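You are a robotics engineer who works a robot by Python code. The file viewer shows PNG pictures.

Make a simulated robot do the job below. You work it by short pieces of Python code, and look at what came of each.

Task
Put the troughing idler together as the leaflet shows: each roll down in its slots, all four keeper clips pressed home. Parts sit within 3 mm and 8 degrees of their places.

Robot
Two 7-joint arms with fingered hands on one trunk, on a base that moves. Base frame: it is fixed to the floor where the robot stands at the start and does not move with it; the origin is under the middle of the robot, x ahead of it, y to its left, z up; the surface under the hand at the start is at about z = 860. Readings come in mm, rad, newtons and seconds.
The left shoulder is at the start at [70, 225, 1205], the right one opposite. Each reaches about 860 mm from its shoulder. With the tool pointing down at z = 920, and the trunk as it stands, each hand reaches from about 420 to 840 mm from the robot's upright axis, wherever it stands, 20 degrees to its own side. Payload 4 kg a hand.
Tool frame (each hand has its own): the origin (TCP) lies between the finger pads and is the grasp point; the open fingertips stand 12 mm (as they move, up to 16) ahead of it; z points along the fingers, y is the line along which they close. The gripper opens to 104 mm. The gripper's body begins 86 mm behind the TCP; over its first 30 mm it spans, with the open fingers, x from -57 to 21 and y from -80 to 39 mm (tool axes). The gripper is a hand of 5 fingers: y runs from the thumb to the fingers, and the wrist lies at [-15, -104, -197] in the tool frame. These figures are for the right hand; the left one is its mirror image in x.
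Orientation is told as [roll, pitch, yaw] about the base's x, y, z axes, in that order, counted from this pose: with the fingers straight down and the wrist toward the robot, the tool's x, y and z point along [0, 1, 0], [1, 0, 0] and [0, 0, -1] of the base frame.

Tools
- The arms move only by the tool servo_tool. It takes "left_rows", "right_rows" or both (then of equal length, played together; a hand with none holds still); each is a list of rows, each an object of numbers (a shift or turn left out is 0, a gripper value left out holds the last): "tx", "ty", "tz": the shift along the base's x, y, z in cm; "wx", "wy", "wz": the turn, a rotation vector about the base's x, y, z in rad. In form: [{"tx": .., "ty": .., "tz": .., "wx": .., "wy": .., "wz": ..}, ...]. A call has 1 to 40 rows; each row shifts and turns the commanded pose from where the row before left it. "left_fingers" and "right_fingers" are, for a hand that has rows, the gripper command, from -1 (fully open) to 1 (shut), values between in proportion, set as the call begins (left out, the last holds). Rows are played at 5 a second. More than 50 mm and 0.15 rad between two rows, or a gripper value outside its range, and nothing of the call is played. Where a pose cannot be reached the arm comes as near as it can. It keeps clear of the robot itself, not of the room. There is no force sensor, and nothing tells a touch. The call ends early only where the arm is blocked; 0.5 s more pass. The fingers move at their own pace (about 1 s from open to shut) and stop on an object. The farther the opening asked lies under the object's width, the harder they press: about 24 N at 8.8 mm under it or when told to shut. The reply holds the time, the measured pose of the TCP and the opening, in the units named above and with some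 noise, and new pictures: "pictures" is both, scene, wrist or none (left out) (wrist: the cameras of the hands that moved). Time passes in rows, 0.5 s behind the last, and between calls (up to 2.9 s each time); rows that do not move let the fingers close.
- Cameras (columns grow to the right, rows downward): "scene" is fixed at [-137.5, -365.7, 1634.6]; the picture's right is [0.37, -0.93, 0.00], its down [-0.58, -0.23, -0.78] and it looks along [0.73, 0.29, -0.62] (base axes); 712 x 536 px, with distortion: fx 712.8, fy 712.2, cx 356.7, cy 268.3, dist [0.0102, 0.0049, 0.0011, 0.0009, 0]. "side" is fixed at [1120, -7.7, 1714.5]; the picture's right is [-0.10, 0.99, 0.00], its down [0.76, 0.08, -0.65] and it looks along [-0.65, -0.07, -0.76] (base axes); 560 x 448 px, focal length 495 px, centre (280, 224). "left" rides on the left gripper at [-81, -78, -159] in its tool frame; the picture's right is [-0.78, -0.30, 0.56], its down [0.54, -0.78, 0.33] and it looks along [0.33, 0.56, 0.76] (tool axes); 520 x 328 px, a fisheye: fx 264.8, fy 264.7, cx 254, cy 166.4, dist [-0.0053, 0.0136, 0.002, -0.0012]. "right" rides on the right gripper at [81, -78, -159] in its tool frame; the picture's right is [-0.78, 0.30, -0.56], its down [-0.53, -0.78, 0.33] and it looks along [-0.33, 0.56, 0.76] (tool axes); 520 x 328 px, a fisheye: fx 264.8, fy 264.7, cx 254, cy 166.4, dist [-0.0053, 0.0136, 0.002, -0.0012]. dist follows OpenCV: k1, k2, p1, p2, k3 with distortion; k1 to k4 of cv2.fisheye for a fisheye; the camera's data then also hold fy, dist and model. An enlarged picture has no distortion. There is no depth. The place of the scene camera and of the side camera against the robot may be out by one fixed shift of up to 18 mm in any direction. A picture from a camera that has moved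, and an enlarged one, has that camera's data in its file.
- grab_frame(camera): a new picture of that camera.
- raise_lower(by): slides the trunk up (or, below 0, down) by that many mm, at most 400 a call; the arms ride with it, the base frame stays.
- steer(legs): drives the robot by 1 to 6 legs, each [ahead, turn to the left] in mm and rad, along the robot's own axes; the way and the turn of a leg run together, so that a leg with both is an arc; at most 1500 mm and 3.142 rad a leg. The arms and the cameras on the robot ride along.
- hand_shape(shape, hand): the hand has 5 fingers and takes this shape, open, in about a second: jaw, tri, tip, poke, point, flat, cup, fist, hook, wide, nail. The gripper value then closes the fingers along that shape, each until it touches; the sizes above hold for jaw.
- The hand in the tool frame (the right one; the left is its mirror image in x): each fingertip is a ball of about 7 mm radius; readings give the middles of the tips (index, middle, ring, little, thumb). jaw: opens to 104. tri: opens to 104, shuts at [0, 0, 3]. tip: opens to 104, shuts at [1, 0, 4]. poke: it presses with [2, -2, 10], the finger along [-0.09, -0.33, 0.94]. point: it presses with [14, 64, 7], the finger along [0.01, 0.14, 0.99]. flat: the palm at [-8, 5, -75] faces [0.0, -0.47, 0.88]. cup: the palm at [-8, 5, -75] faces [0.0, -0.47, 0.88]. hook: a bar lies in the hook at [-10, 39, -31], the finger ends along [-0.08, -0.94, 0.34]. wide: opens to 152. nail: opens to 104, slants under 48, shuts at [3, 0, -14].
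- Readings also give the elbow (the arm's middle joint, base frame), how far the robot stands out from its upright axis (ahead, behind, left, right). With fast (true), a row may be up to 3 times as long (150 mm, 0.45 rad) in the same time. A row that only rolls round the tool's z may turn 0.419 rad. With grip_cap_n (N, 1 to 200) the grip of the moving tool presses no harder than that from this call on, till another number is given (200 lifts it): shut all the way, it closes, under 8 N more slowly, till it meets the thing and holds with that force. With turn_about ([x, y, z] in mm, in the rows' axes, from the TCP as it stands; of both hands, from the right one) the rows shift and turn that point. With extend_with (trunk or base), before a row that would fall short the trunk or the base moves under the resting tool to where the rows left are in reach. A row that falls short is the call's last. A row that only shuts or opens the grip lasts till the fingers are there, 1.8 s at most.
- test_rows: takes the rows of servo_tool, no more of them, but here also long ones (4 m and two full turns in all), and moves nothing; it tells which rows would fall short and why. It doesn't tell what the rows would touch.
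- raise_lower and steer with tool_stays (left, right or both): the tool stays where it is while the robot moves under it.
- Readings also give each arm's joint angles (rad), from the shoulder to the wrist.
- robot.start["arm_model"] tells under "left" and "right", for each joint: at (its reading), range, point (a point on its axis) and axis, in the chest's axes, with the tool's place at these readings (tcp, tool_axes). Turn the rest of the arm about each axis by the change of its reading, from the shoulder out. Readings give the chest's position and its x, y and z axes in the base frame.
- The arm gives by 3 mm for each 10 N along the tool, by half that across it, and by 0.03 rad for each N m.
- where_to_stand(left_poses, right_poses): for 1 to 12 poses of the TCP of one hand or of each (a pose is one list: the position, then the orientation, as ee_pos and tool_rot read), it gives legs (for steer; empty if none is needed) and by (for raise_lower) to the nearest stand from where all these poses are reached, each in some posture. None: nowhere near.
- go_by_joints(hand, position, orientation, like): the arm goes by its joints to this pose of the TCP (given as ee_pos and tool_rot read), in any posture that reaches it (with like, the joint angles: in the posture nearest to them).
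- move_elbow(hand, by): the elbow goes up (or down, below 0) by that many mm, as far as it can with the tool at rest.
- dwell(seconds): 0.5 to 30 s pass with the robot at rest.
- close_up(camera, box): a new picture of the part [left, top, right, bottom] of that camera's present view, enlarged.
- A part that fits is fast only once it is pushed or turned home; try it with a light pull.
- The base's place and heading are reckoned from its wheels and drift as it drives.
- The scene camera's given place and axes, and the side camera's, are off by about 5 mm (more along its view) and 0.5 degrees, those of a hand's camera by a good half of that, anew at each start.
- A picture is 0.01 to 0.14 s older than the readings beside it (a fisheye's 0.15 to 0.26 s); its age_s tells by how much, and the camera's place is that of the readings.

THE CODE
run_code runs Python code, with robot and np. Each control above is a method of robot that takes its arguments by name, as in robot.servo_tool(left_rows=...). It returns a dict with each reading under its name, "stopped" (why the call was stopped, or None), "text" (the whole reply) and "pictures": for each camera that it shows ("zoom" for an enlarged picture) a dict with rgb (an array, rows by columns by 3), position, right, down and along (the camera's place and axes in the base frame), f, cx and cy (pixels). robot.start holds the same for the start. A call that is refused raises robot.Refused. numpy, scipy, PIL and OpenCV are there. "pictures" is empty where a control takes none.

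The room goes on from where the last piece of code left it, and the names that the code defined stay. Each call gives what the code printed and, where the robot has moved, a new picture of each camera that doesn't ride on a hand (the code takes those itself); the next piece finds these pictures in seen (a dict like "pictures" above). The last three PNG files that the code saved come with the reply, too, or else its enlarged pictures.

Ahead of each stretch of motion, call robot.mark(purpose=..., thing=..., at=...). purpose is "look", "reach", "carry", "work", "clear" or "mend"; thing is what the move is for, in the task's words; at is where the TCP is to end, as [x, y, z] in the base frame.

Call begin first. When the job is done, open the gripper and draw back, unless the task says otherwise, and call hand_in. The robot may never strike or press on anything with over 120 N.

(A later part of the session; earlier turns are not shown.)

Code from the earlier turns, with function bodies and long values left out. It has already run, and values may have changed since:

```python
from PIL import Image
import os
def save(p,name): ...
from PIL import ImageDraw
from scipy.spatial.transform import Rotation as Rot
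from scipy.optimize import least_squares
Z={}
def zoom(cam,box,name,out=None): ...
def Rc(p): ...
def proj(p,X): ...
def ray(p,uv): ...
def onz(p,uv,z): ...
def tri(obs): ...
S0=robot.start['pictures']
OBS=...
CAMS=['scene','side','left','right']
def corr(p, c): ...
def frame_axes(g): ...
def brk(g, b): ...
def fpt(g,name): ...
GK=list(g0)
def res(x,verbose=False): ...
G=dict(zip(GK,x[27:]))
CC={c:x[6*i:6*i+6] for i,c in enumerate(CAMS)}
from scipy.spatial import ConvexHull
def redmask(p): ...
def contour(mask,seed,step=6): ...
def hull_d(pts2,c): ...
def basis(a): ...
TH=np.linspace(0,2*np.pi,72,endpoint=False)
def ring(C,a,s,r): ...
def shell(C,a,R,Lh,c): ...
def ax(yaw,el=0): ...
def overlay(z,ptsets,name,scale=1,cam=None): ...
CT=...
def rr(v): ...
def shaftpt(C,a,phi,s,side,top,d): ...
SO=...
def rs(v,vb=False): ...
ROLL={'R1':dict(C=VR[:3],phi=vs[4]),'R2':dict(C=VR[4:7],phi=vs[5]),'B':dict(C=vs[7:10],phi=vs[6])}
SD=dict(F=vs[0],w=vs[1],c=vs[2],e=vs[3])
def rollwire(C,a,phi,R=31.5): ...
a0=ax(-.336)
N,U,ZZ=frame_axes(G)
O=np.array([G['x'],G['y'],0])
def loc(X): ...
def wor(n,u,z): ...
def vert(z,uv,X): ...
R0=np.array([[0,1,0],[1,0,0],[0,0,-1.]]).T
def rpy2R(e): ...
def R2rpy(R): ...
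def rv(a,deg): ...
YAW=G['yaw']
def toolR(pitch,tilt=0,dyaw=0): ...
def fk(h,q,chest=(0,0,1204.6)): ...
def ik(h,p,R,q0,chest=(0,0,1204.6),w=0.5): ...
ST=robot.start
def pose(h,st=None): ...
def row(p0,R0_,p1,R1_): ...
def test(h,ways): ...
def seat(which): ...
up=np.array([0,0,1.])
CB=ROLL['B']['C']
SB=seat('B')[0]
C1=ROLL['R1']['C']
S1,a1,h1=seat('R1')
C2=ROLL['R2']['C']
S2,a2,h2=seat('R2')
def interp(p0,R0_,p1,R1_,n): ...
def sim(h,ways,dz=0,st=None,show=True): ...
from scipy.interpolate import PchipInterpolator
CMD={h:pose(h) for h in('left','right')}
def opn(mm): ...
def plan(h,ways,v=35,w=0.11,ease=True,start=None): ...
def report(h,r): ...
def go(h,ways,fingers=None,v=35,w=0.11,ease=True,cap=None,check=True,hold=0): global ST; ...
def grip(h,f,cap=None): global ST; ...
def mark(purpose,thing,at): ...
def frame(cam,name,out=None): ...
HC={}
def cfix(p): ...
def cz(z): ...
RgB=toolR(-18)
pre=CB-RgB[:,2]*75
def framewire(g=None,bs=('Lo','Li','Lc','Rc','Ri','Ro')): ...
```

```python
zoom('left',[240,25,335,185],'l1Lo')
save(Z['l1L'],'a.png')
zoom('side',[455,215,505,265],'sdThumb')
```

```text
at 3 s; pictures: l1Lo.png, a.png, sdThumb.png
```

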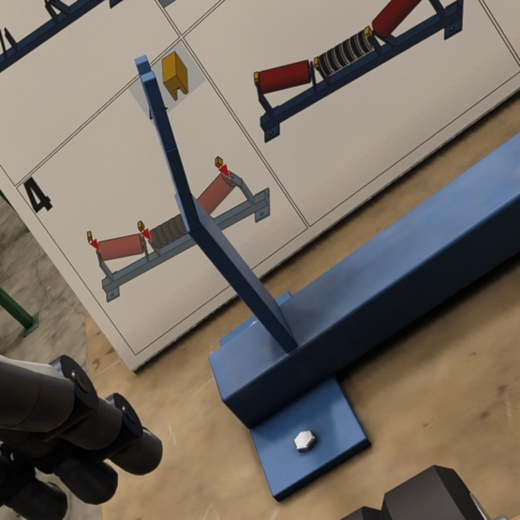

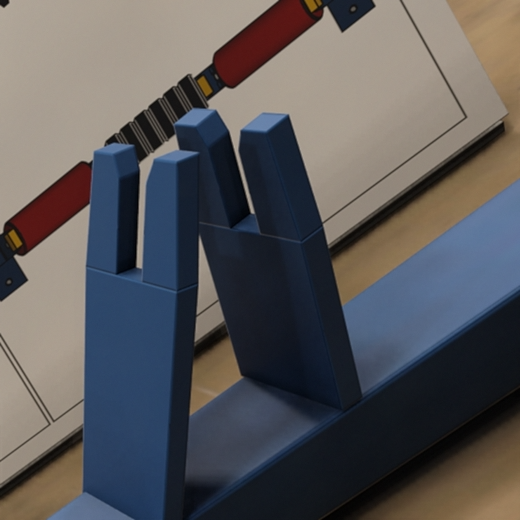

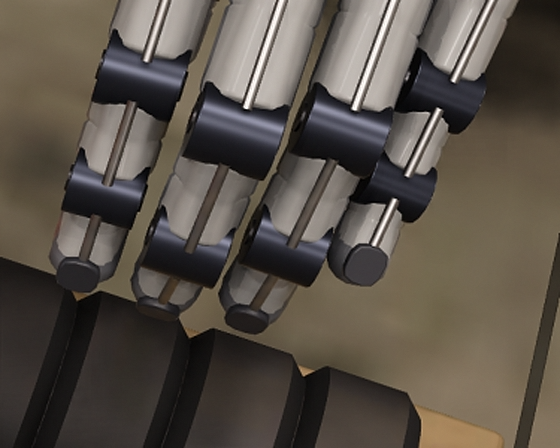

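```python
OBS['l1L']=dict(Li_f=(114,148),Li_n=(175,156),Lc_f=(198,117),Lc_n=(265,121),Li_n_sh_l=(177,291),Li_f_sh_l=(86,267),Li_n_sb_l=(142,282),Li_f_sb_l=(118,274),Li_n_sh_r=(197,285),Lc_n_sh_l=(302,242),Lc_n_sh_r=(322,227),Lc_n_sb_l=(260,233),Lc_f_sb_l=(231,229))
OBS['l1Lo']=dict(Lo_f=(141,62),Lo_n=(147,77),bLn=(304,439))
SO+=[('R1','l1R1',1,'c',1,1,(222,222.5)),('R1','l1R1',1,'e',1,1,(168,252.5)),('R1','l1R1',1,'c',-1,1,(275,261)),('R1','l1R1',1,'e',-1,1,(220,291))]
CT['R1'].append(('l1R1',contour(redmask(Z['l1R1']),(420,200),10)))
def posekey(p): return (p['cam'],)+tuple(np.round(np.array(p['position'])/4).astype(int)) if p['cam'] in HC else None
def bundle():
    global G,CC,HC,ROLL,SD,N,U,O,YAW,PN,RD
    zs=set(OBS)|{o[1] for o in SO}|{z for k in CT for z,c in CT[k]}
    pk={z:(Z[z]['cam'],)+tuple(Z[z]['position']) for z in zs if Z[z]['cam'] in HC}; pks=sorted(set(pk.values()))
    def un(x):
        C={c:x[6*i:6*i+6] for i,c in enumerate(CAMS)}; g=dict(zip(GK,x[27:27+len(GK)])); j=27+len(GK)
        ro={k:dict(C=x[j+4*i:j+4*i+3],phi=x[j+4*i+3]) for i,k in enumerate(['R1','R2','B'])}; j+=12
        d=dict(zip('F w c e R Lh'.split(),x[j:j+6])); j+=6
        pn={k:x[j+6*i:j+6*i+6] for i,k in enumerate(pks)}
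        return C,x[24:27],g,ro,d,pn
    def f(x):
        C,sh,g,ro,d,pn=un(x); cam={}; r=[]
        for z in zs:
            p=Z[z]; c=C[p['cam']]
            if z in pk: M=Rc(p); c=np.r_[M.T@c[:3],M.T@c[3:]]+pn[pk[z]]
            cam[z]=corr(p,c)
        for z,o in OBS.items():
            r+=list(((proj(cam[z],[fpt(g,n) for n in o])-np.array(list(o.values())))/1.2).ravel())
        a=ax(g['yaw'])
        for k,z,s,e,side,top,uv in SO:
            r+=list((proj(cam[z],shaftpt(ro[k]['C'],a,ro[k]['phi'],s*d[e],side,top,d))[0]-uv)/max(2,Z[z]['f']/4000))
        for k in CT:
            X=shell(ro[k]['C'],a,d['R'],d['Lh'],2)
            for z,c in CT[k]:
                e=hull_d(proj(cam[z],X),c[::2])+.5; r+=list(np.sign(e)*np.sqrt(np.log1p((e/1.5)**2))*0.6)
        for c in CAMS:
            if c in('scene','side'): r+=list((C[c][:3]-sh)/4)+list(C[c][3:]/0.006)
            else: r+=list(C[c][:3]/2)+list(C[c][3:]/0.004)
        for k in pks: r+=list(pn[k][:3]/.6)+list(pn[k][3:]/.002)
        r+=list(sh/9)+[(d['Lh']-75)/.15]
        return np.array(r)
    x0=np.r_[CC['scene'],CC['side'],HC['left'],HC['right'],CC['side'][:3],[G[k] for k in GK],np.concatenate([np.r_[ROLL[k]['C'],ROLL[k]['phi']] for k in['R1','R2','B']]),[SD[k] for k in 'Fwce'],31.5,74.6,np.zeros(6*len(pks))]
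    s=least_squares(f,x0,x_scale='jac',max_nfev=25); C,sh,G,ROLL,SD,PN=un(s.x)
    for c in('scene','side'): CC[c]=C[c]
    for c in HC: HC[c]=C[c]
    N,U,_=frame_axes(G); O=np.array([G['x'],G['y'],0]); YAW=G['yaw']
    sd=np.sqrt(np.diag(np.linalg.inv(s.jac.T@s.jac)))
    print(s.cost,len(s.fun),{k:round(float(v),3) for k,v in G.items()},sd[27:31]); print(SD)
    for c in CAMS: print(c,C[c][:3],np.degrees(C[c][3:]))
    for k in ROLL: print(k,ROLL[k]['C'],loc(ROLL[k]['C']),np.degrees(ROLL[k]['phi']))
    print(PN)
bundle()
```

```text
215.86715049260522 810 {'x': 553.816, 'y': -86.861, 'z': 962.207, 'yaw': -0.337, 'L': 166.265, 't': 0.348, 'ui': 101.235, 'zi': 6.875, 'bu': 295.025, 'bn': 51.974, 'bz': -93.474, 'tn': 13.306, 'W': 11.932, 'D': 25.393, 'SW': 41.797, 'to': 17.982, 'ch': 3.828, 'th': 4.688} [1.315 1.392 1.425 0.002]
{'F': np.float64(10.76234018011967), 'w': np.float64(4.86955608841486), 'c': np.float64(80.50230685058283), 'e': np.float64(87.59288134677826), 'R': np.float64(31.675334191380006), 'Lh': np.float64(75.05164759687116)}
scene [-2.915 -7.814 -9.798] [ 0.226 -0.137 -0.26 ]
side [-1.102 -5.094 -6.919] [-0.034 -0.077  0.038]
left [-1.618 -1.758  0.657] [-0.128 -0.106 -0.066]
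right [-1.813  1.297  0.16 ] [ 0.01  -0.011 -0.079]
R1 [416.634  51.253 897.069] [-175.126   85.001  897.069] 0.853590327406382
R2 [ 338.643 -170.823  897.016] [-175.322 -150.372  897.016] -33.02178963056801
B [494.204 273.413 897.038] [-175.356  320.314  897.038] 53.62007075903101
{('left', np.float64(328.8), np.float64(243.8), np.float64(1099.2)): array([ 0.259,  0.05 ,  0.331,  0.   , -0.001,  0.001]), ('left', np.float64(527.5), np.float64(2.0), np.float64(1309.2)): array([-0.12 , -0.083, -0.156, -0.001,  0.001,  0.   ]), ('right', np.float64(361.6), np.float64(-186.1), np.float64(1291.9)): array([-0.131,  0.059, -0.141, -0.   ,  0.   ,  0.   ])}
at 3 s; pictures: none, as the robot has not moved
```

```python
CB=ROLL['B']['C'];SB=seat('B')[0];C1=ROLL['R1']['C'];S1,a1,h1=seat('R1');C2=ROLL['R2']['C'];S2,a2,h2=seat('R2'); a0=U.copy()
RgB=toolR(-18); pg=CB-RgB[:,2]*1.5
mark('reach','black centre roll',pg)
go('left',[(pg,RgB)],v=25)
grip('left',1)
frame('left','l2'); overlay('l2',rollwire(CB,a0,ROLL['B']['phi']),'l2.png',scale=2)
zoom('side',[400,215,510,300],'sdB2'); overlay('sdB2',rollwire(CB,a0,ROLL['B']['phi']),'sdB2.png',scale=1.5)
zoom('scene',[132,315,166,347],'scBe2'); overlay('scBe2',rollwire(CB,a0,ROLL['B']['phi']),'scBe2.png')
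```

```text
left stopped None t 4.5 pos [493.6 274.4 898.5] loc [-176.252  321.046  898.5  ] dpos [-0.167  0.834  0.035] drot [0.078 0.225 0.166] open 84.9
  q [0.047, 1.141, -0.358, 2.164, 0.604, -0.698, 0.555] elbow [94.7, 523.6, 1064.1] chest [0.1, -0.4, 1204.9]
  tips [[-7.0, 49.5, 4.0], [10.6, 50.2, 4.2], [26.8, 51.7, -0.7], [42.8, 50.1, -15.6], [0.1, -51.0, 3.5]]
left stopped None t 6.0 pos [493.7 274.2 898.7] loc [-176.091  320.89   898.7  ] dpos [-0.067  0.634  0.235] drot [0.027 0.243 0.149] open 58.8
  q [0.047, 1.141, -0.358, 2.164, 0.606, -0.698, 0.555] elbow [97.0, 524.9, 1060.9] chest [0.2, -0.6, 1204.8]
  tips [[-6.3, 36.9, 3.8], [10.7, 37.8, 4.5], [27.4, 37.4, 0.1], [42.8, 34.8, -12.1], [-0.1, -35.6, 3.0]]
at 6 s; pictures: scene, side, l2.png, sdB2.png, scBe2.png
```

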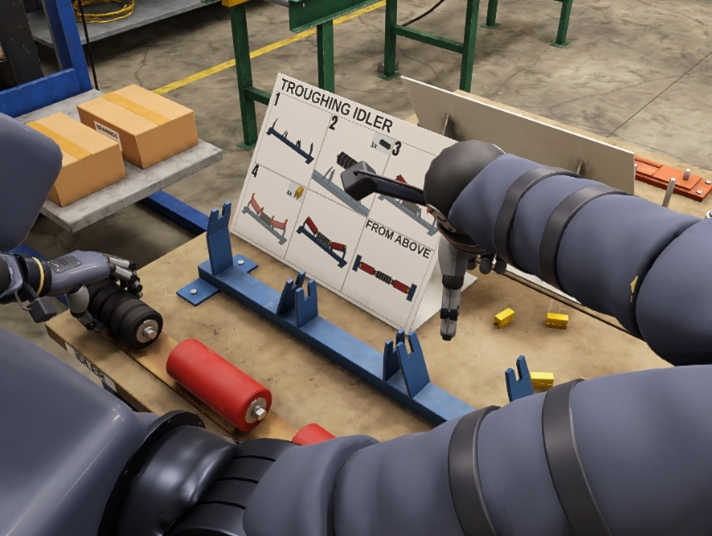

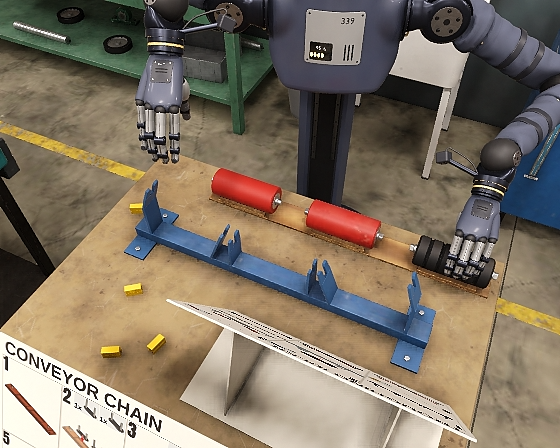

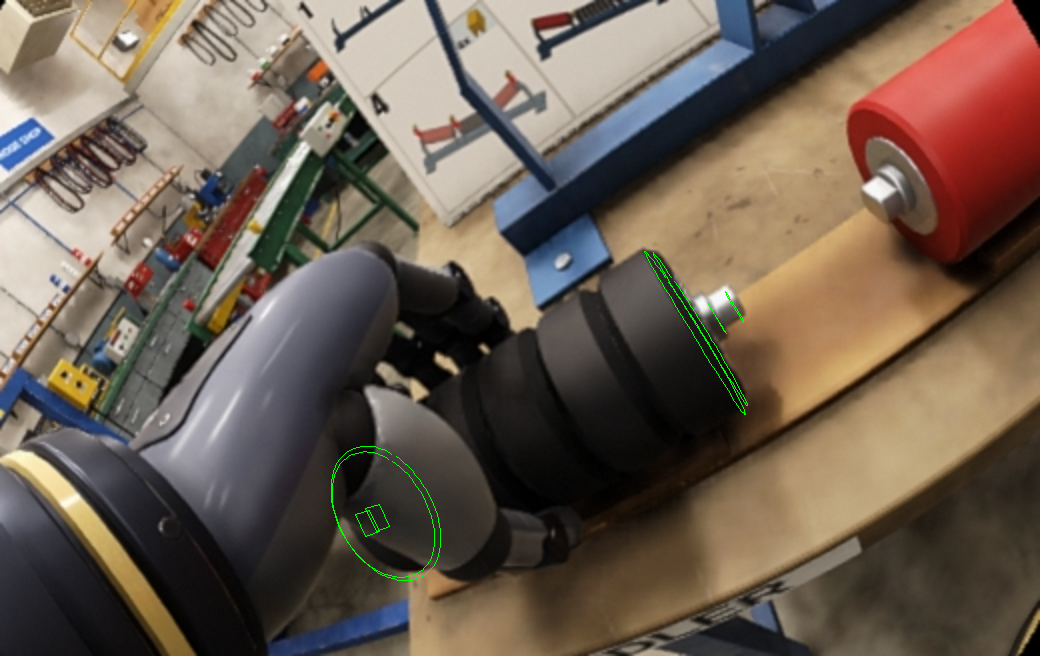

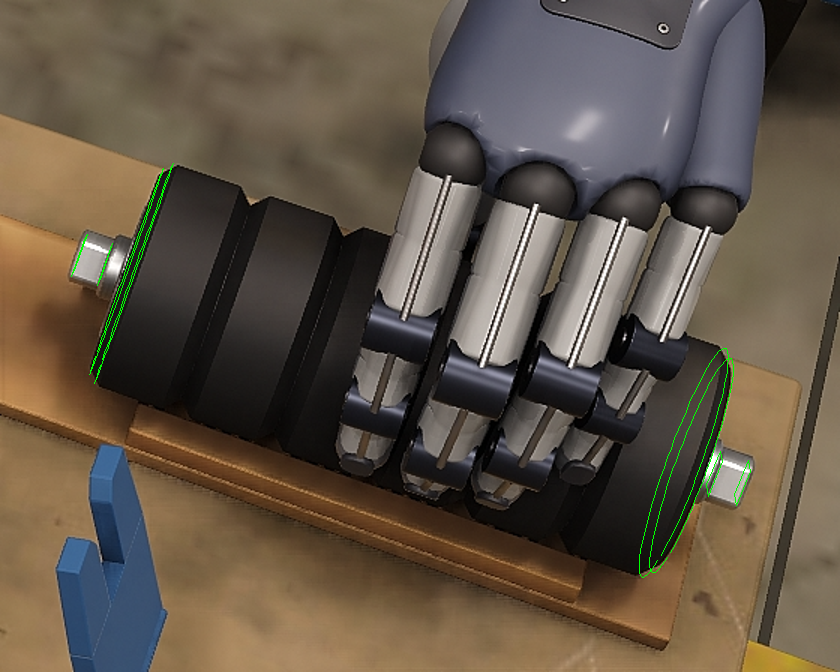

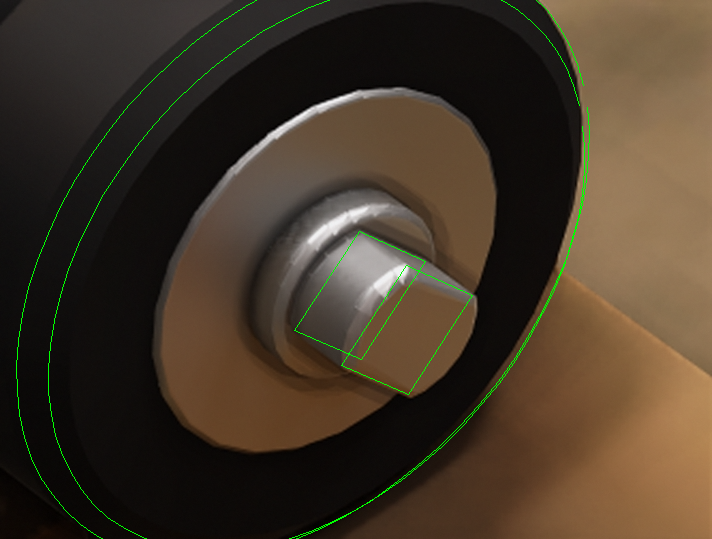

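```python
def held(h,C,a,phi):
    # roll frame in the commanded tool frame
    a,n,hh=basis(a); m=hh*np.cos(phi)+n*np.sin(phi); p,R=CMD[h]
    return R.T@(C-p),R.T@np.c_[a,m,np.cross(a,m)]
def toolfor(H,C,a,m):
    F=np.c_[a,m,np.cross(a,m)]; R=F@H[1].T; return C-R@H[0],R
HB=held('left',CB,U,ROLL['B']['phi'])
pt,Rt=toolfor(HB,SB+up*36,U,N); print(np.degrees(R2rpy(Rt)))
mark('carry','black centre roll',pt)
go('left',[(pg+up*60,RgB),(wor(-150,240,1015),toolR(-10)),(wor(-60,60,1030),toolR(10)),(pt+up*30,Rt),(pt,Rt)],v=35)
W=framewire()+rollwire(SB+up*36,U,np.pi/2)
frame('left','l3'); overlay('l3',W,'l3.png',scale=2)
```

```text
[  0.     18.38  -19.303]
left stopped None t 10.4 pos [555.6 -87.  982.1] loc [  1.73    0.458 982.1  ] dpos [1.337 0.017 0.363] drot [ 0.017 -0.115  0.034] open 51.9
  q [1.323, 0.014, -1.218, 1.286, 0.981, -1.6, 0.813] elbow [392.0, 209.4, 1132.6] chest [1.7, 0.5, 1206.6]
  tips [[-6.3, 36.9, 3.8], [11.4, 36.9, 4.6], [27.0, 37.6, -0.4], [43.1, 33.4, -12.7], [-0.1, -34.1, 3.2]]
at 10 s; pictures: scene, side, l3.png
```

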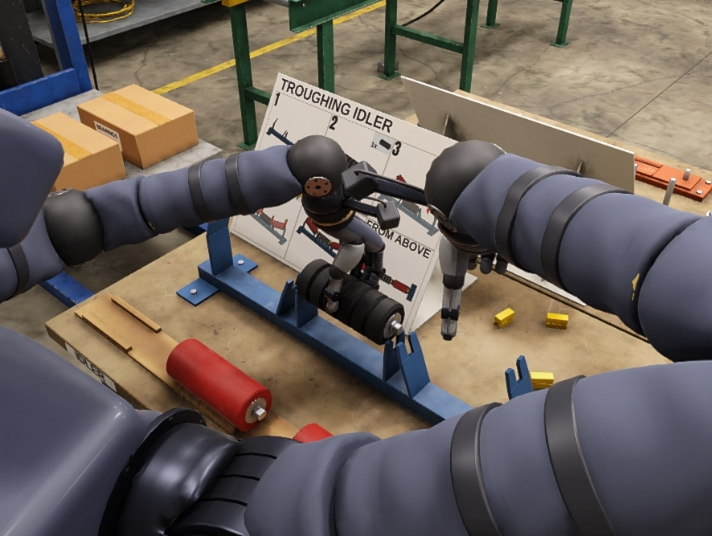

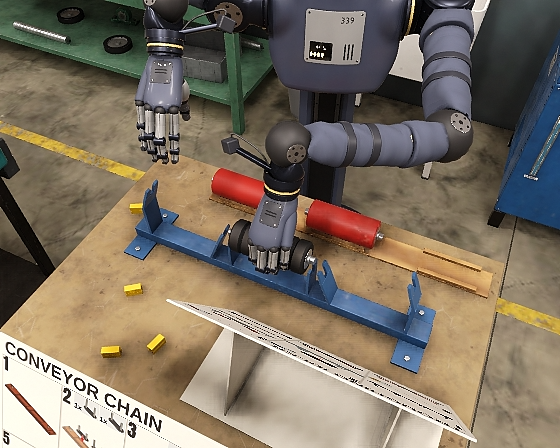

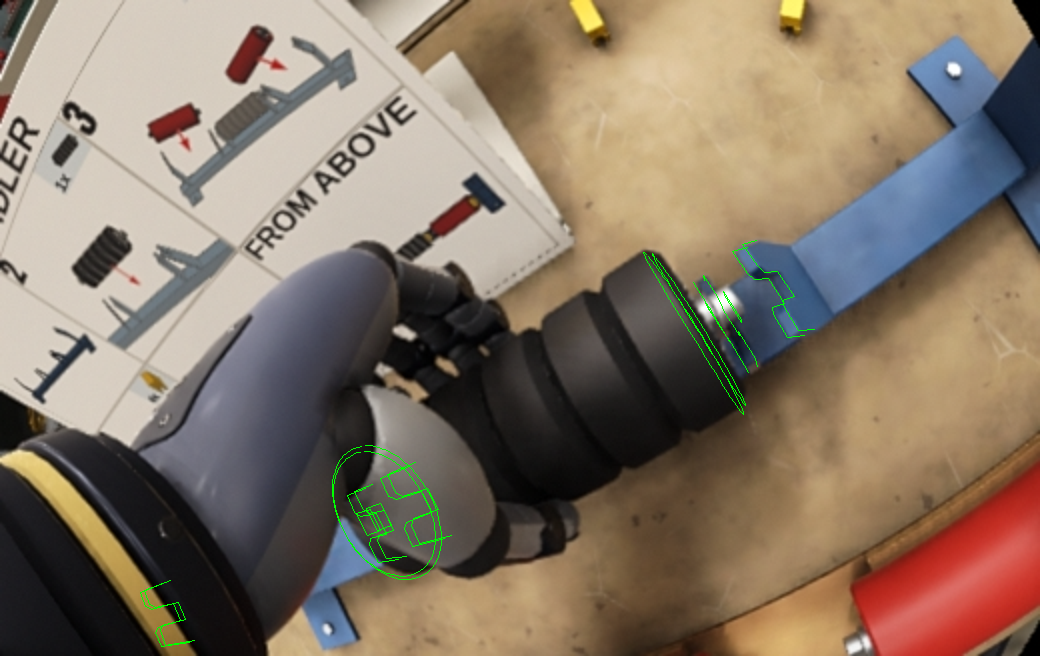

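```python
def zat(cam,X,half,name,W=None,scale=1):
    p=robot.grab_frame(camera=cam)['pictures'][cam]; p['cam']=cam; uv=proj(cfix(p),X)[0]; H,Wd=p['rgb'].shape[:2]
    asp=Wd/H if cam in('scene','side') else 1
    box=[max(0,uv[0]-half*asp),max(0,uv[1]-half),min(Wd-1,uv[0]+half*asp),min(H-1,uv[1]+half)]
    zoom(cam,box,name)
    if W is not None:
        os.remove(name+'.png'); overlay(name,W,name+'o.png',scale=scale)
Cn=SB+up*36
zat('scene',Cn-U*83-up*12,22,'b_sc',W); zat('side',Cn+U*83-up*12,17,'b_sdL',W); zat('side',Cn-U*83-up*12,17,'b_sdR',W)
```

```text
at 10 s; pictures: b_sco.png, b_sdLo.png, b_sdRo.png
```

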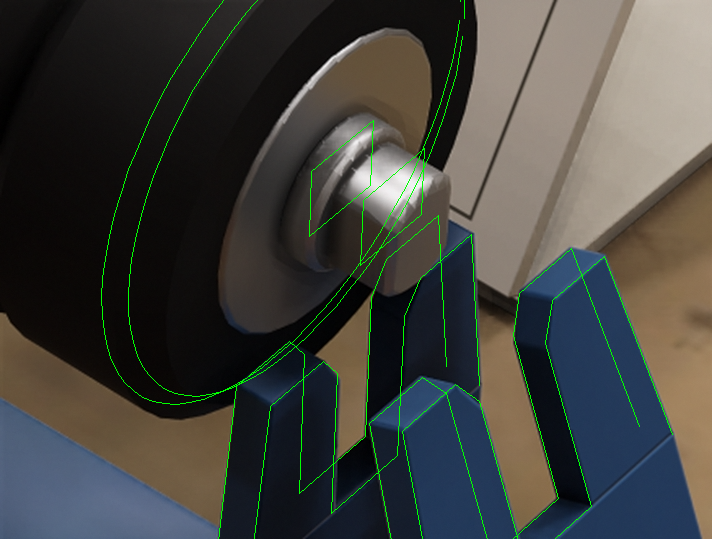

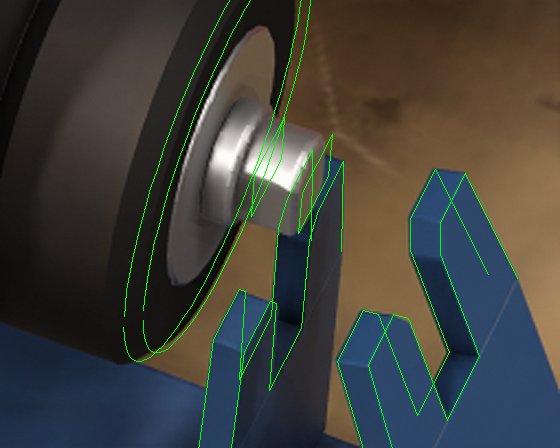

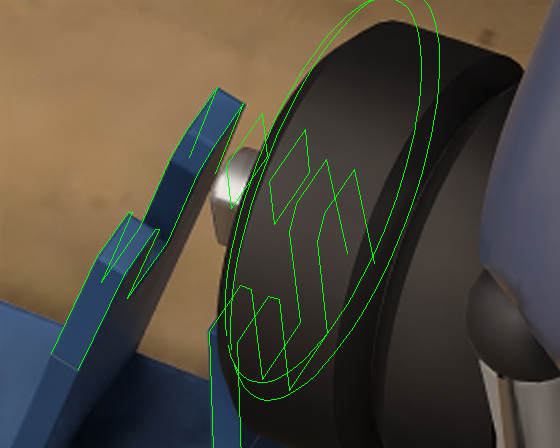

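```python
zat('left',Cn-U*83-up*12,35,'b_l',W,1.5); zat('scene',Cn,60,'b_scall',W); zat('side',Cn,45,'b_sdall',W)
```

```text
at 10 s; pictures: b_lo.png, b_scallo.png, b_sdallo.png
```

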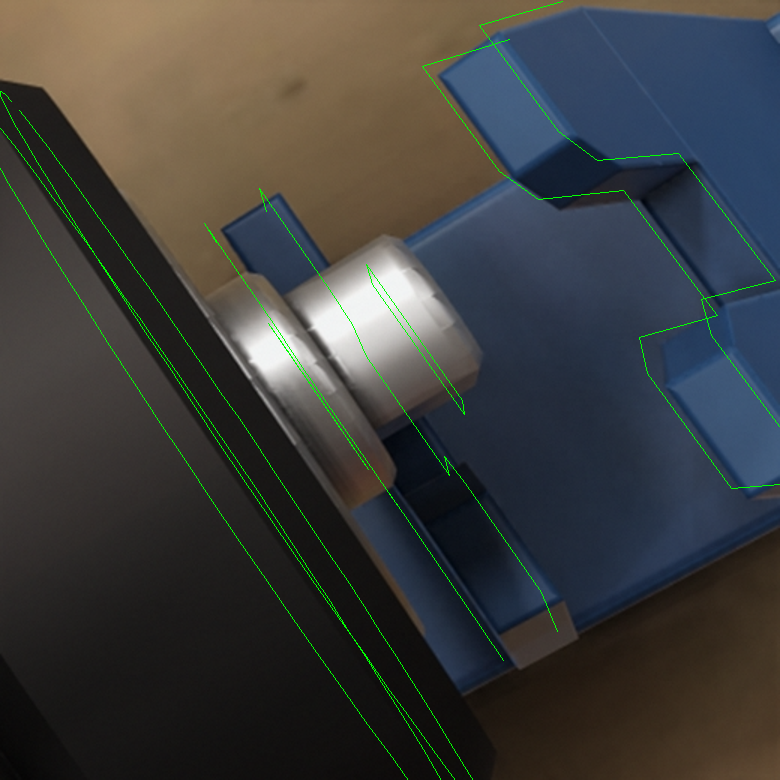

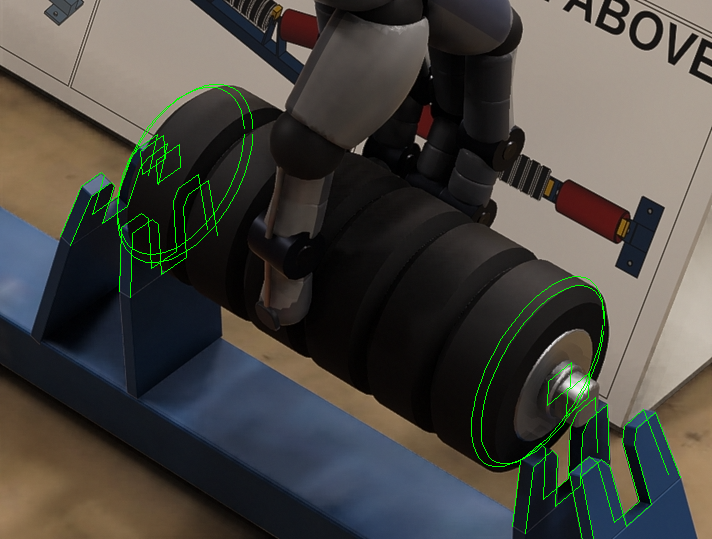

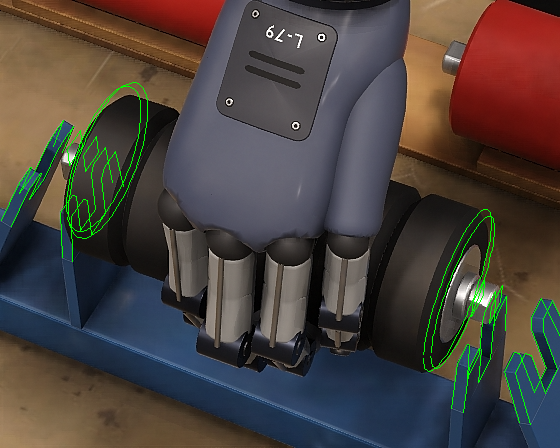

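```python
def show(z,name,scale=1,grid=False):
    im=Image.fromarray(Z[z]['rgb'].astype(np.uint8)); im=im.resize((int(im.width*scale),int(im.height*scale)),Image.BICUBIC); im.save(name)
show('b_sc','a.png');show('b_sdL','b.png');show('b_l','c.png')
```

```text
at 10 s; pictures: a.png, b.png, c.png
```

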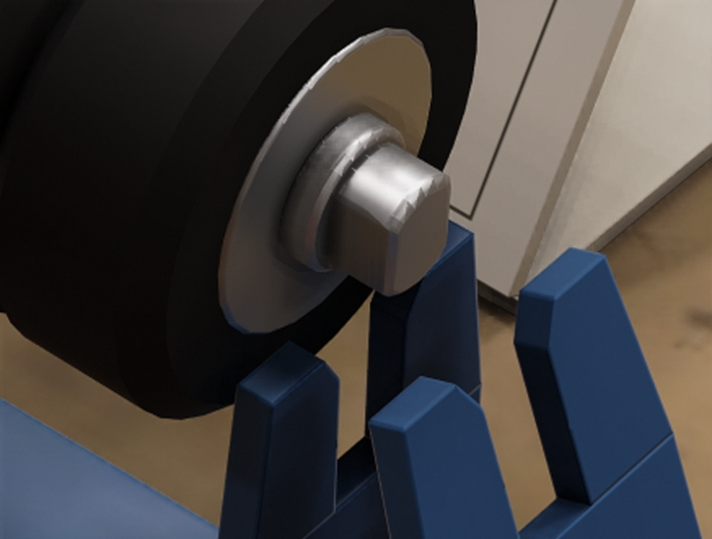

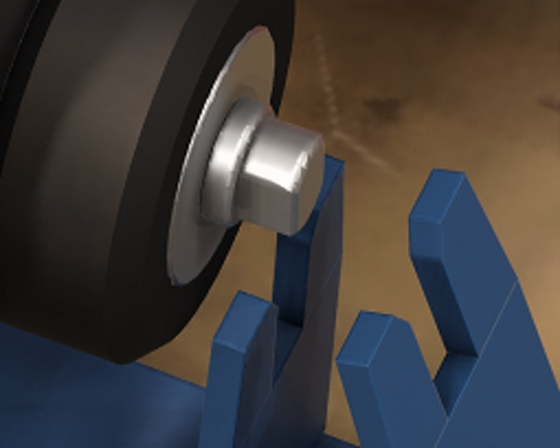

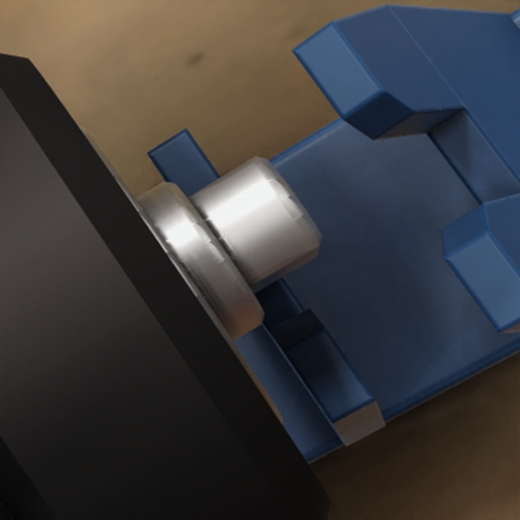

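```python
def rpt(C,F,s,e,side,top):
    a,m,c=F.T; return C+a*s*SD[e]+m*top*SD['F']/2+c*side*SD['w']
def rring(C,F,s,r): return C+F[:,0]*s+r*(np.outer(np.cos(TH),F[:,1])+np.outer(np.sin(TH),F[:,2]))
def rwire(C,F,black=False):
    R=SD['R'];L=SD['Lh']; W=[rring(C,F,s*l,r) for s in(-1,1) for l,r in(((L,R-3),(L-3.5,R)) if black else((L,R-2),(L-2,R)))]
    for s in(-1,1):
        for e in 'ce': W.append(np.array([rpt(C,F,s,e,sd,tp) for sd,tp in((1,1),(1,-1),(-1,-1),(-1,1),(1,1))]))
    return W
def camfit(z,o):
    p=cz(z)
    def f(c): return np.r_[((proj(corr(p,c),[fpt(G,n) for n in o])-np.array(list(o.values())))/1.5).ravel(),c[:3]/1.0,c[3:]/.003]
    s=least_squares(f,np.zeros(6),x_scale='jac'); print('camfit',z,s.x[:3],np.degrees(s.x[3:]),round(s.cost,1)); return corr(p,s.x)
def fitroll(C0,F0,pts,sils=(),cams={},black=False,prior=(5,.06)):
    cam=lambda z: cams.get(z) or cz(z)
    cs={z:cam(z) for z in {o[0] for o in pts}|{o[0] for o in sils}}
    def un(v): return C0+v[:3],Rot.from_rotvec(v[3:]).as_matrix()@F0
    def f(v):
        C,F=un(v); r=[]
        for z,s,e,side,top,uv in pts: r+=list((proj(cs[z],rpt(C,F,s,e,side,top))[0]-uv)/max(2,Z[z]['f']/3500))
        if sils:
            R=SD['R'];L=SD['Lh']; X=np.vstack([rring(C,F,s*l,r_) for s in(-1,1) for l,r_ in(((L,R-3),(L-3.5,R)) if black else((L,R-2),(L-2,R)))])
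            for z,c in sils:
                e=hull_d(proj(cs[z],X),c)+.5; r+=list(np.sign(e)*np.sqrt(np.log1p((e/fs)**2))*0.8)
        return np.r_[r,v[:3]/prior[0],v[3:]/prior[1]]
    v=np.zeros(6)
    for fs in((15,5,1.5) if sils else (1,)): s=least_squares(f,v,x_scale='jac'); v=s.x
    C,F=un(v); sd=np.sqrt(np.diag(np.linalg.inv(s.jac.T@s.jac)))
    print('cost',round(s.cost,1),len(s.fun),'shift(a,m,c)',F0.T@v[:3],'turn deg (a,m,c)',np.degrees(F0.T@v[3:]),'sd',sd[:3],np.degrees(sd[3:]))
    return C,F
FB=np.c_[U,N,np.cross(U,N)]
cl=camfit('b_l',dict(Rc_f_to_l=(148,153),Rc_f_to_r=(186,129),Rc_n_to_r=(375,400),Rc_n_to_l=(333,423),Ri_f_to_l=(292,50),Ri_f_to_r=(333,21),Ri_n_to_l=(500,331),Ri_f_sh_r=(388,5),Ri_f_sb_r=(463,106)))
pts=[('b_sc',-1,'c',-1,-1,(339,195)),('b_sc',-1,'e',-1,-1,(388,224)),('b_sc',-1,'e',1,-1,(385,293)),('b_sc',-1,'c',1,-1,(337,266)),('b_sc',-1,'e',-1,1,(444,173)),
('b_sdL',1,'c',-1,1,(245,178)),('b_sdL',1,'e',-1,1,(290,192)),('b_sdL',1,'c',1,1,(244,220)),('b_sdL',1,'e',1,1,(289,234)),('b_sdL',1,'e',-1,-1,(321,137)),
('b_sdR',-1,'e',-1,1,(213,196)),('b_sdR',-1,'e',1,1,(218,239)),('b_l',-1,'c',-1,1,(193,197)),('b_l',-1,'e',-1,1,(252,158))]
sils=[('b_scall',np.array([(215,85),(240,92),(135,155),(122,195),(500,471),(470,463),(440,443),(607,318),(592,281),(556,262),(310,355),(372,397)],float)),('b_sdall',np.array([(430,195),(470,207),(385,362),(415,371),(130,96)],float))]
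Cm,Fm=fitroll(Cn,FB,pts,cams={'b_l':cl},black=True)
W=framewire()+rwire(Cm,Fm,True)
overlay('b_scall',W,'a.png',1.5);overlay('b_sdall',W,'b.png',1.5);overlay('b_l',W,'c.png',1.5,cam=cl)
for s in(-1,1): print(loc(Cm+s*Fm[:,0]*83))
```

```text
camfit b_l [0.952 0.157 0.441] [ 0.063 -0.094 -0.002] 4.7
cost 11.5 34 shift(a,m,c) [-1.356  1.391  3.031] turn deg (a,m,c) [-0.097  1.192 -0.926] sd [0.258 0.072 0.3  ] [0.371 1.017 0.146]
[  2.734 -84.327 975.557]
[  0.048  81.616 979.008]
at 10 s; pictures: a.png, b.png, c.png
```

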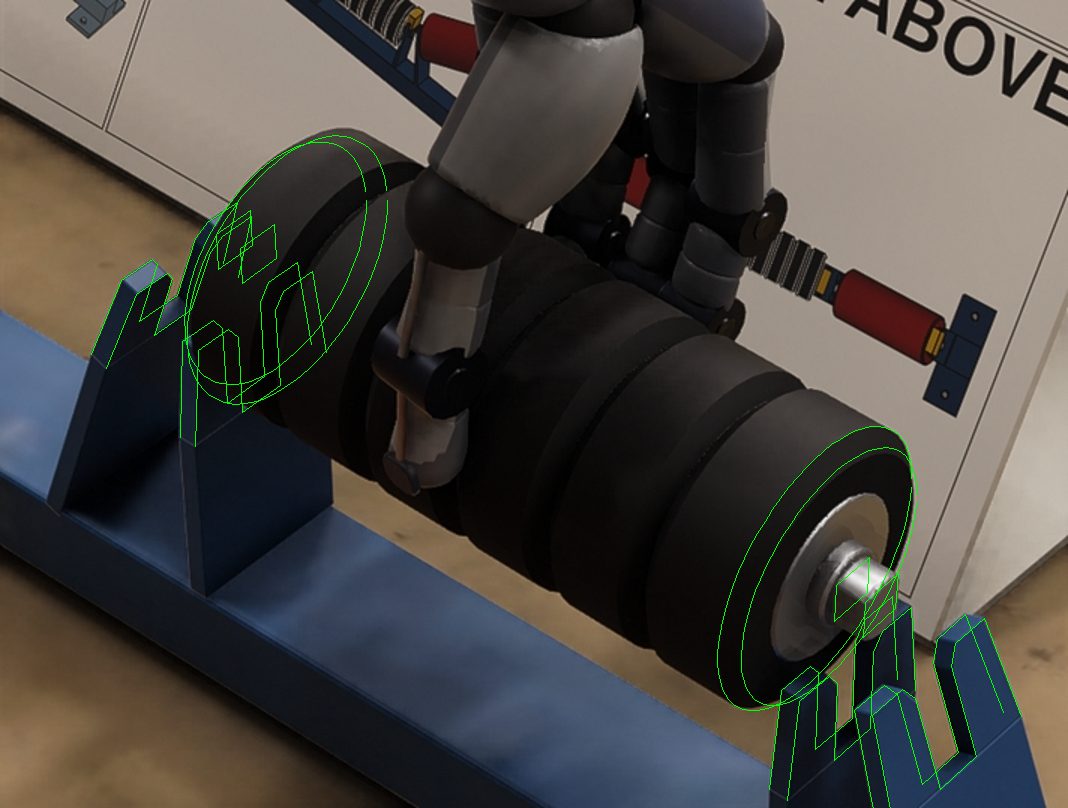

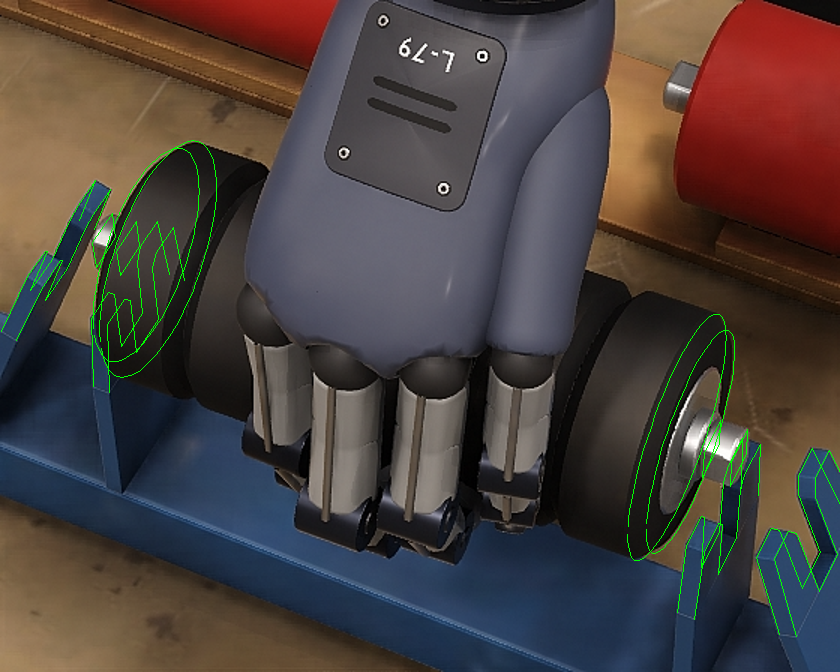

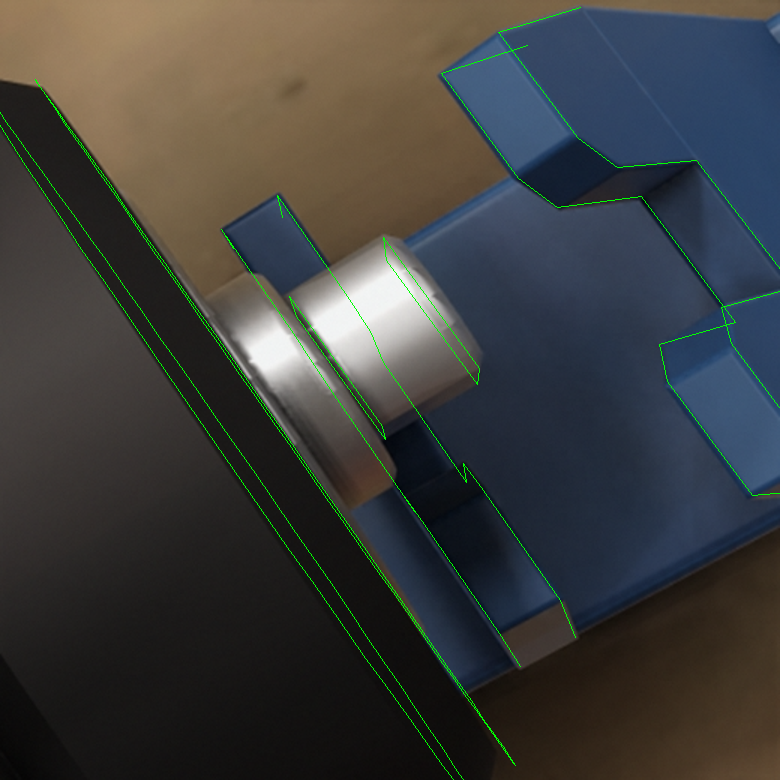

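```python
from scipy.ndimage import map_coordinates,gaussian_filter
def snap(z,X,cam=None,rng=9,step=8,thr=5,skip=None):
    p=cam or cz(z); uv=proj(p,X); h=ConvexHull(uv); V=uv[h.vertices]; V=np.vstack([V,V[:1]])
    L=np.r_[0,np.cumsum(np.linalg.norm(np.diff(V,axis=0),axis=1))]; ts=np.arange(0,L[-1],step)
    im=gaussian_filter(p['rgb'].astype(float),(1,1,0)); H,W_=im.shape[:2]; out=[]; d=np.arange(-rng,rng+.1,.25)
    for t in ts:
        i=min(np.searchsorted(L,t,side='right')-1,len(V)-2); e=(V[i+1]-V[i])/(L[i+1]-L[i]); q=V[i]+e*(t-L[i]); n=np.array([e[1],-e[0]])
        if not(rng+2<q[0]<W_-rng-2 and rng+2<q[1]<H-rng-2): continue
        if skip and any(b[0]<=q[0]<=b[2] and b[1]<=q[1]<=b[3] for b in skip): continue
        Q=q+np.outer(d,n); prof=np.stack([map_coordinates(im[...,c],[Q[:,1],Q[:,0]],order=1) for c in range(3)],1)
        g=np.linalg.norm(np.gradient(prof,.25,axis=0),axis=1); k=g.argmax()
        if g[k]>thr and 1<k<len(d)-2: out.append(Q[k]-0.5*n)
    return np.array(out)
def shellX(C,F,black=False):
    R=SD['R'];L=SD['Lh']; return np.vstack([rring(C,F,s*l,r_) for s in(-1,1) for l,r_ in(((L,R-3),(L-3.5,R)) if black else((L,R-2),(L-2,R)))])
sils=[('b_scall',snap('b_scall',shellX(Cm,Fm,True),skip=[(260,0,500,240),(100,120,150,260),(500,390,620,480)])),('b_sdall',snap('b_sdall',shellX(Cm,Fm,True),skip=[(160,0,420,210),(130,240,390,400),(40,140,80,240),(450,270,520,340)]))]
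Cm,Fm=fitroll(Cn,FB,pts,sils,cams={'b_l':cl},black=True)
for s in(-1,1): print(loc(Cm+s*Fm[:,0]*83))
W=framewire()+rwire(Cm,Fm,True)
def showsil(z,W,c,name,scale=1.5,cam=None):
    im=overlay(z,W,None,scale,cam); d=ImageDraw.Draw(im)
    for q in (c+.5)*scale-.5: d.ellipse([q[0]-1.5,q[1]-1.5,q[0]+1.5,q[1]+1.5],fill=(255,255,0))
    im.save(name)
showsil('b_scall',W,sils[0][1],'a.png');showsil('b_sdall',W,sils[1][1],'b.png')
```

```text
cost 37.4 175 shift(a,m,c) [-1.171  2.027  2.231] turn deg (a,m,c) [-0.334  1.842 -0.516] sd [0.078 0.066 0.092] [0.317 0.85  0.055]
[  2.783 -84.125 975.417]
[  1.272  81.783 980.749]
at 10 s; pictures: a.png, b.png
```

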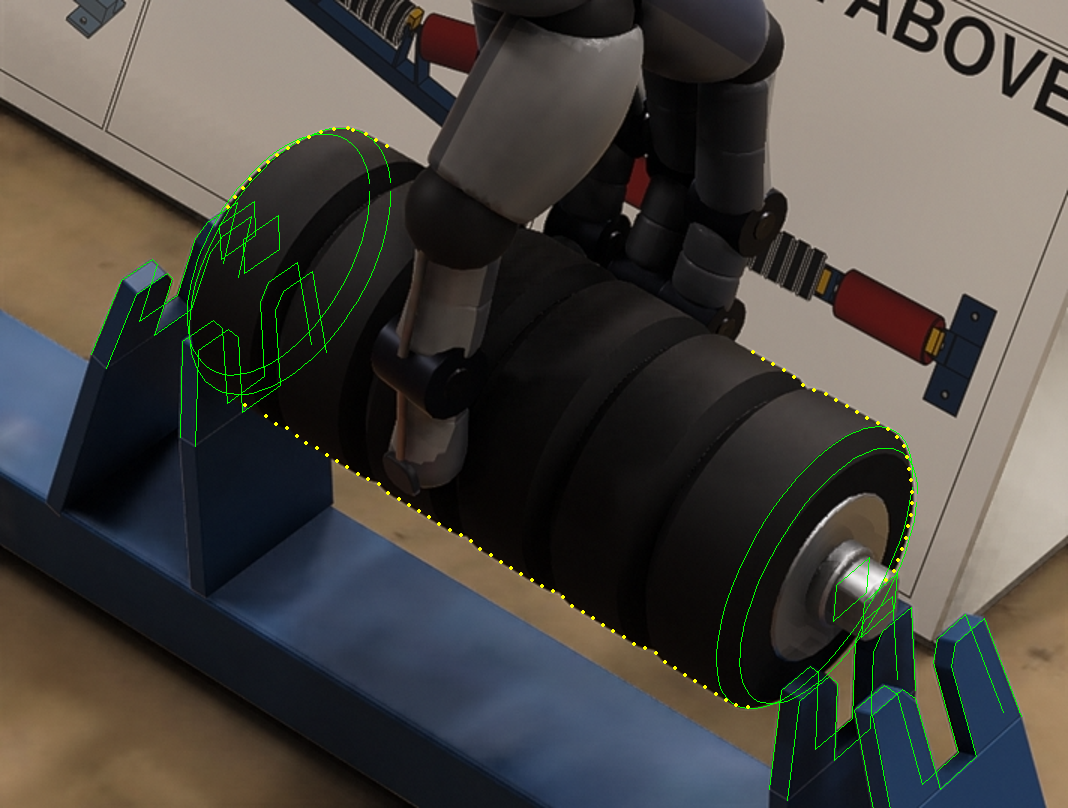

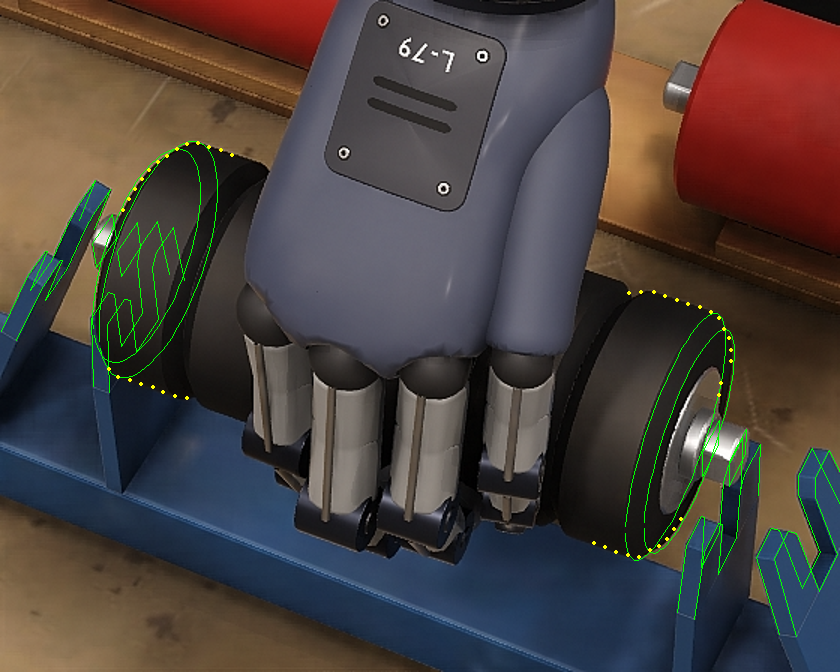

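```python
def heldF(h,C,F): p,R=CMD[h]; return R.T@(C-p),R.T@F
HB=heldF('left',Cm,Fm)
mark('carry','black centre roll',toolfor(HB,SB,U,N)[0])
go('left',[toolfor(HB,SB+up*31,U,N),toolfor(HB,SB+up*20,U,N)],v=4,w=.015,ease=False)
Cn=SB+up*20; W=framewire()+rwire(Cn,FB,True)
zat('scene',Cn-U*83,22,'b_sc',W); zat('side',Cn+U*83,17,'b_sdL',W); zat('left',Cn-U*83,35,'b_l',W)
```

```text
left stopped None t 12.0 pos [553.2 -86.2 967.7] loc [ -0.8    0.42 967.7 ] dpos [ 0.39  -1.071 -0.238] drot [-0.028 -0.069  0.156] open 51.9
  q [1.286, 0.037, -1.213, 1.302, 0.983, -1.571, 0.803] elbow [387.7, 217.6, 1122.1] chest [1.9, 0.3, 1206.6]
  tips [[-6.3, 36.9, 3.8], [11.4, 36.9, 4.6], [27.0, 37.6, -0.4], [43.1, 33.4, -12.7], [-0.1, -34.1, 3.2]]
at 12 s; pictures: scene, side, b_sco.png, b_sdLo.png, b_lo.png
```

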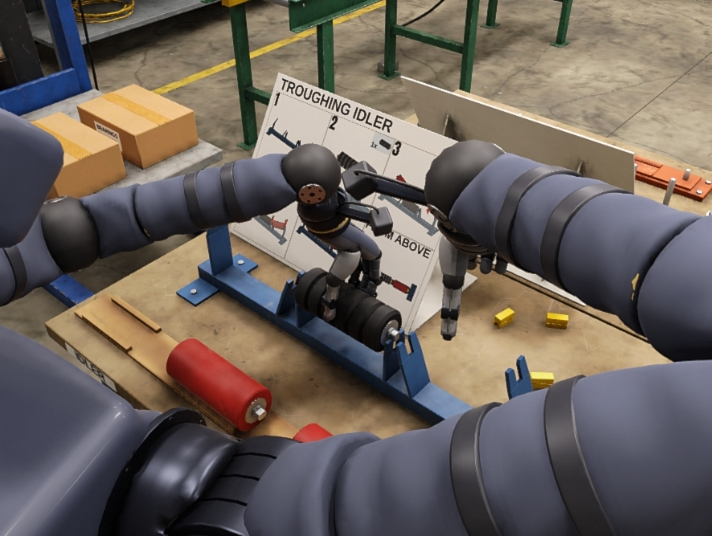

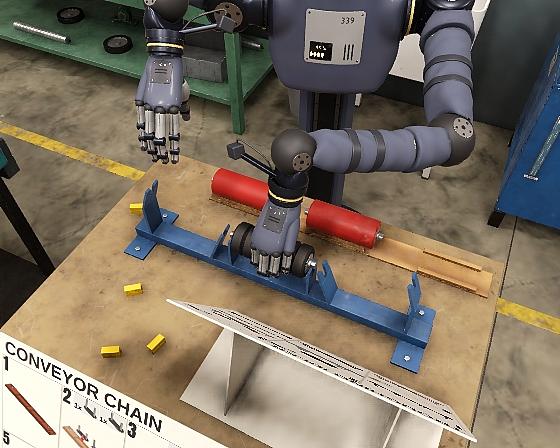

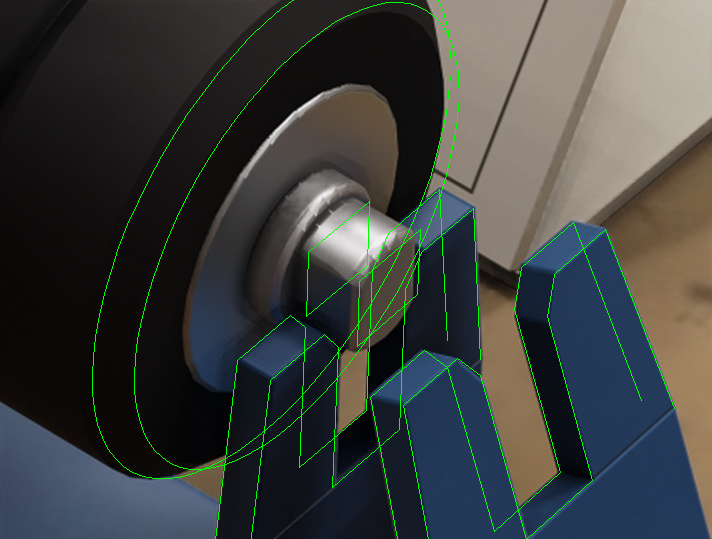

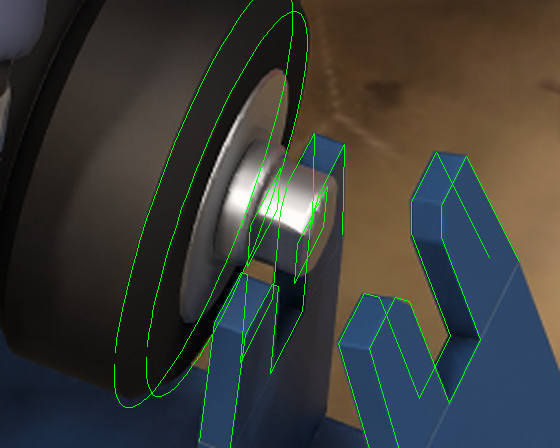

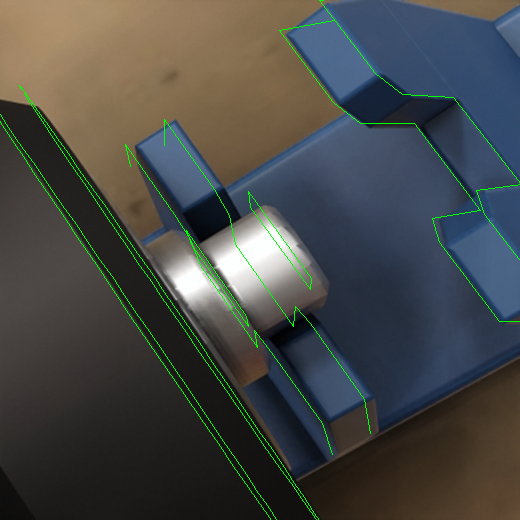

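```python
go('left',[toolfor(HB,SB+up*17+N*0.9,U,N),toolfor(HB,SB-up*0.5+N*0.9,U,N)],v=4,ease=False)
Cn=SB; W=framewire()+rwire(Cn,FB,True)
zat('scene',Cn-U*83+up*8,22,'b_sc',W); zat('side',Cn+U*83+up*8,17,'b_sdL',W); zat('left',Cn-U*83,35,'b_l',W)
```

```text
left stopped None t 13.5 pos [553.5 -85.5 948.3] loc [ -0.748   1.18  948.3  ] dpos [-0.16  -0.074  0.862] drot [-0.058  0.004 -0.112] open 51.6
  q [1.255, 0.038, -1.227, 1.293, 0.96, -1.538, 0.796] elbow [386.4, 218.7, 1114.1] chest [1.4, 0.3, 1206.6]
  tips [[-6.3, 36.9, 3.8], [11.4, 36.9, 4.6], [27.0, 37.6, -0.4], [43.1, 33.4, -12.7], [-0.1, -34.1, 3.2]]
at 14 s; pictures: scene, side, b_sco.png, b_sdLo.png, b_lo.png
```

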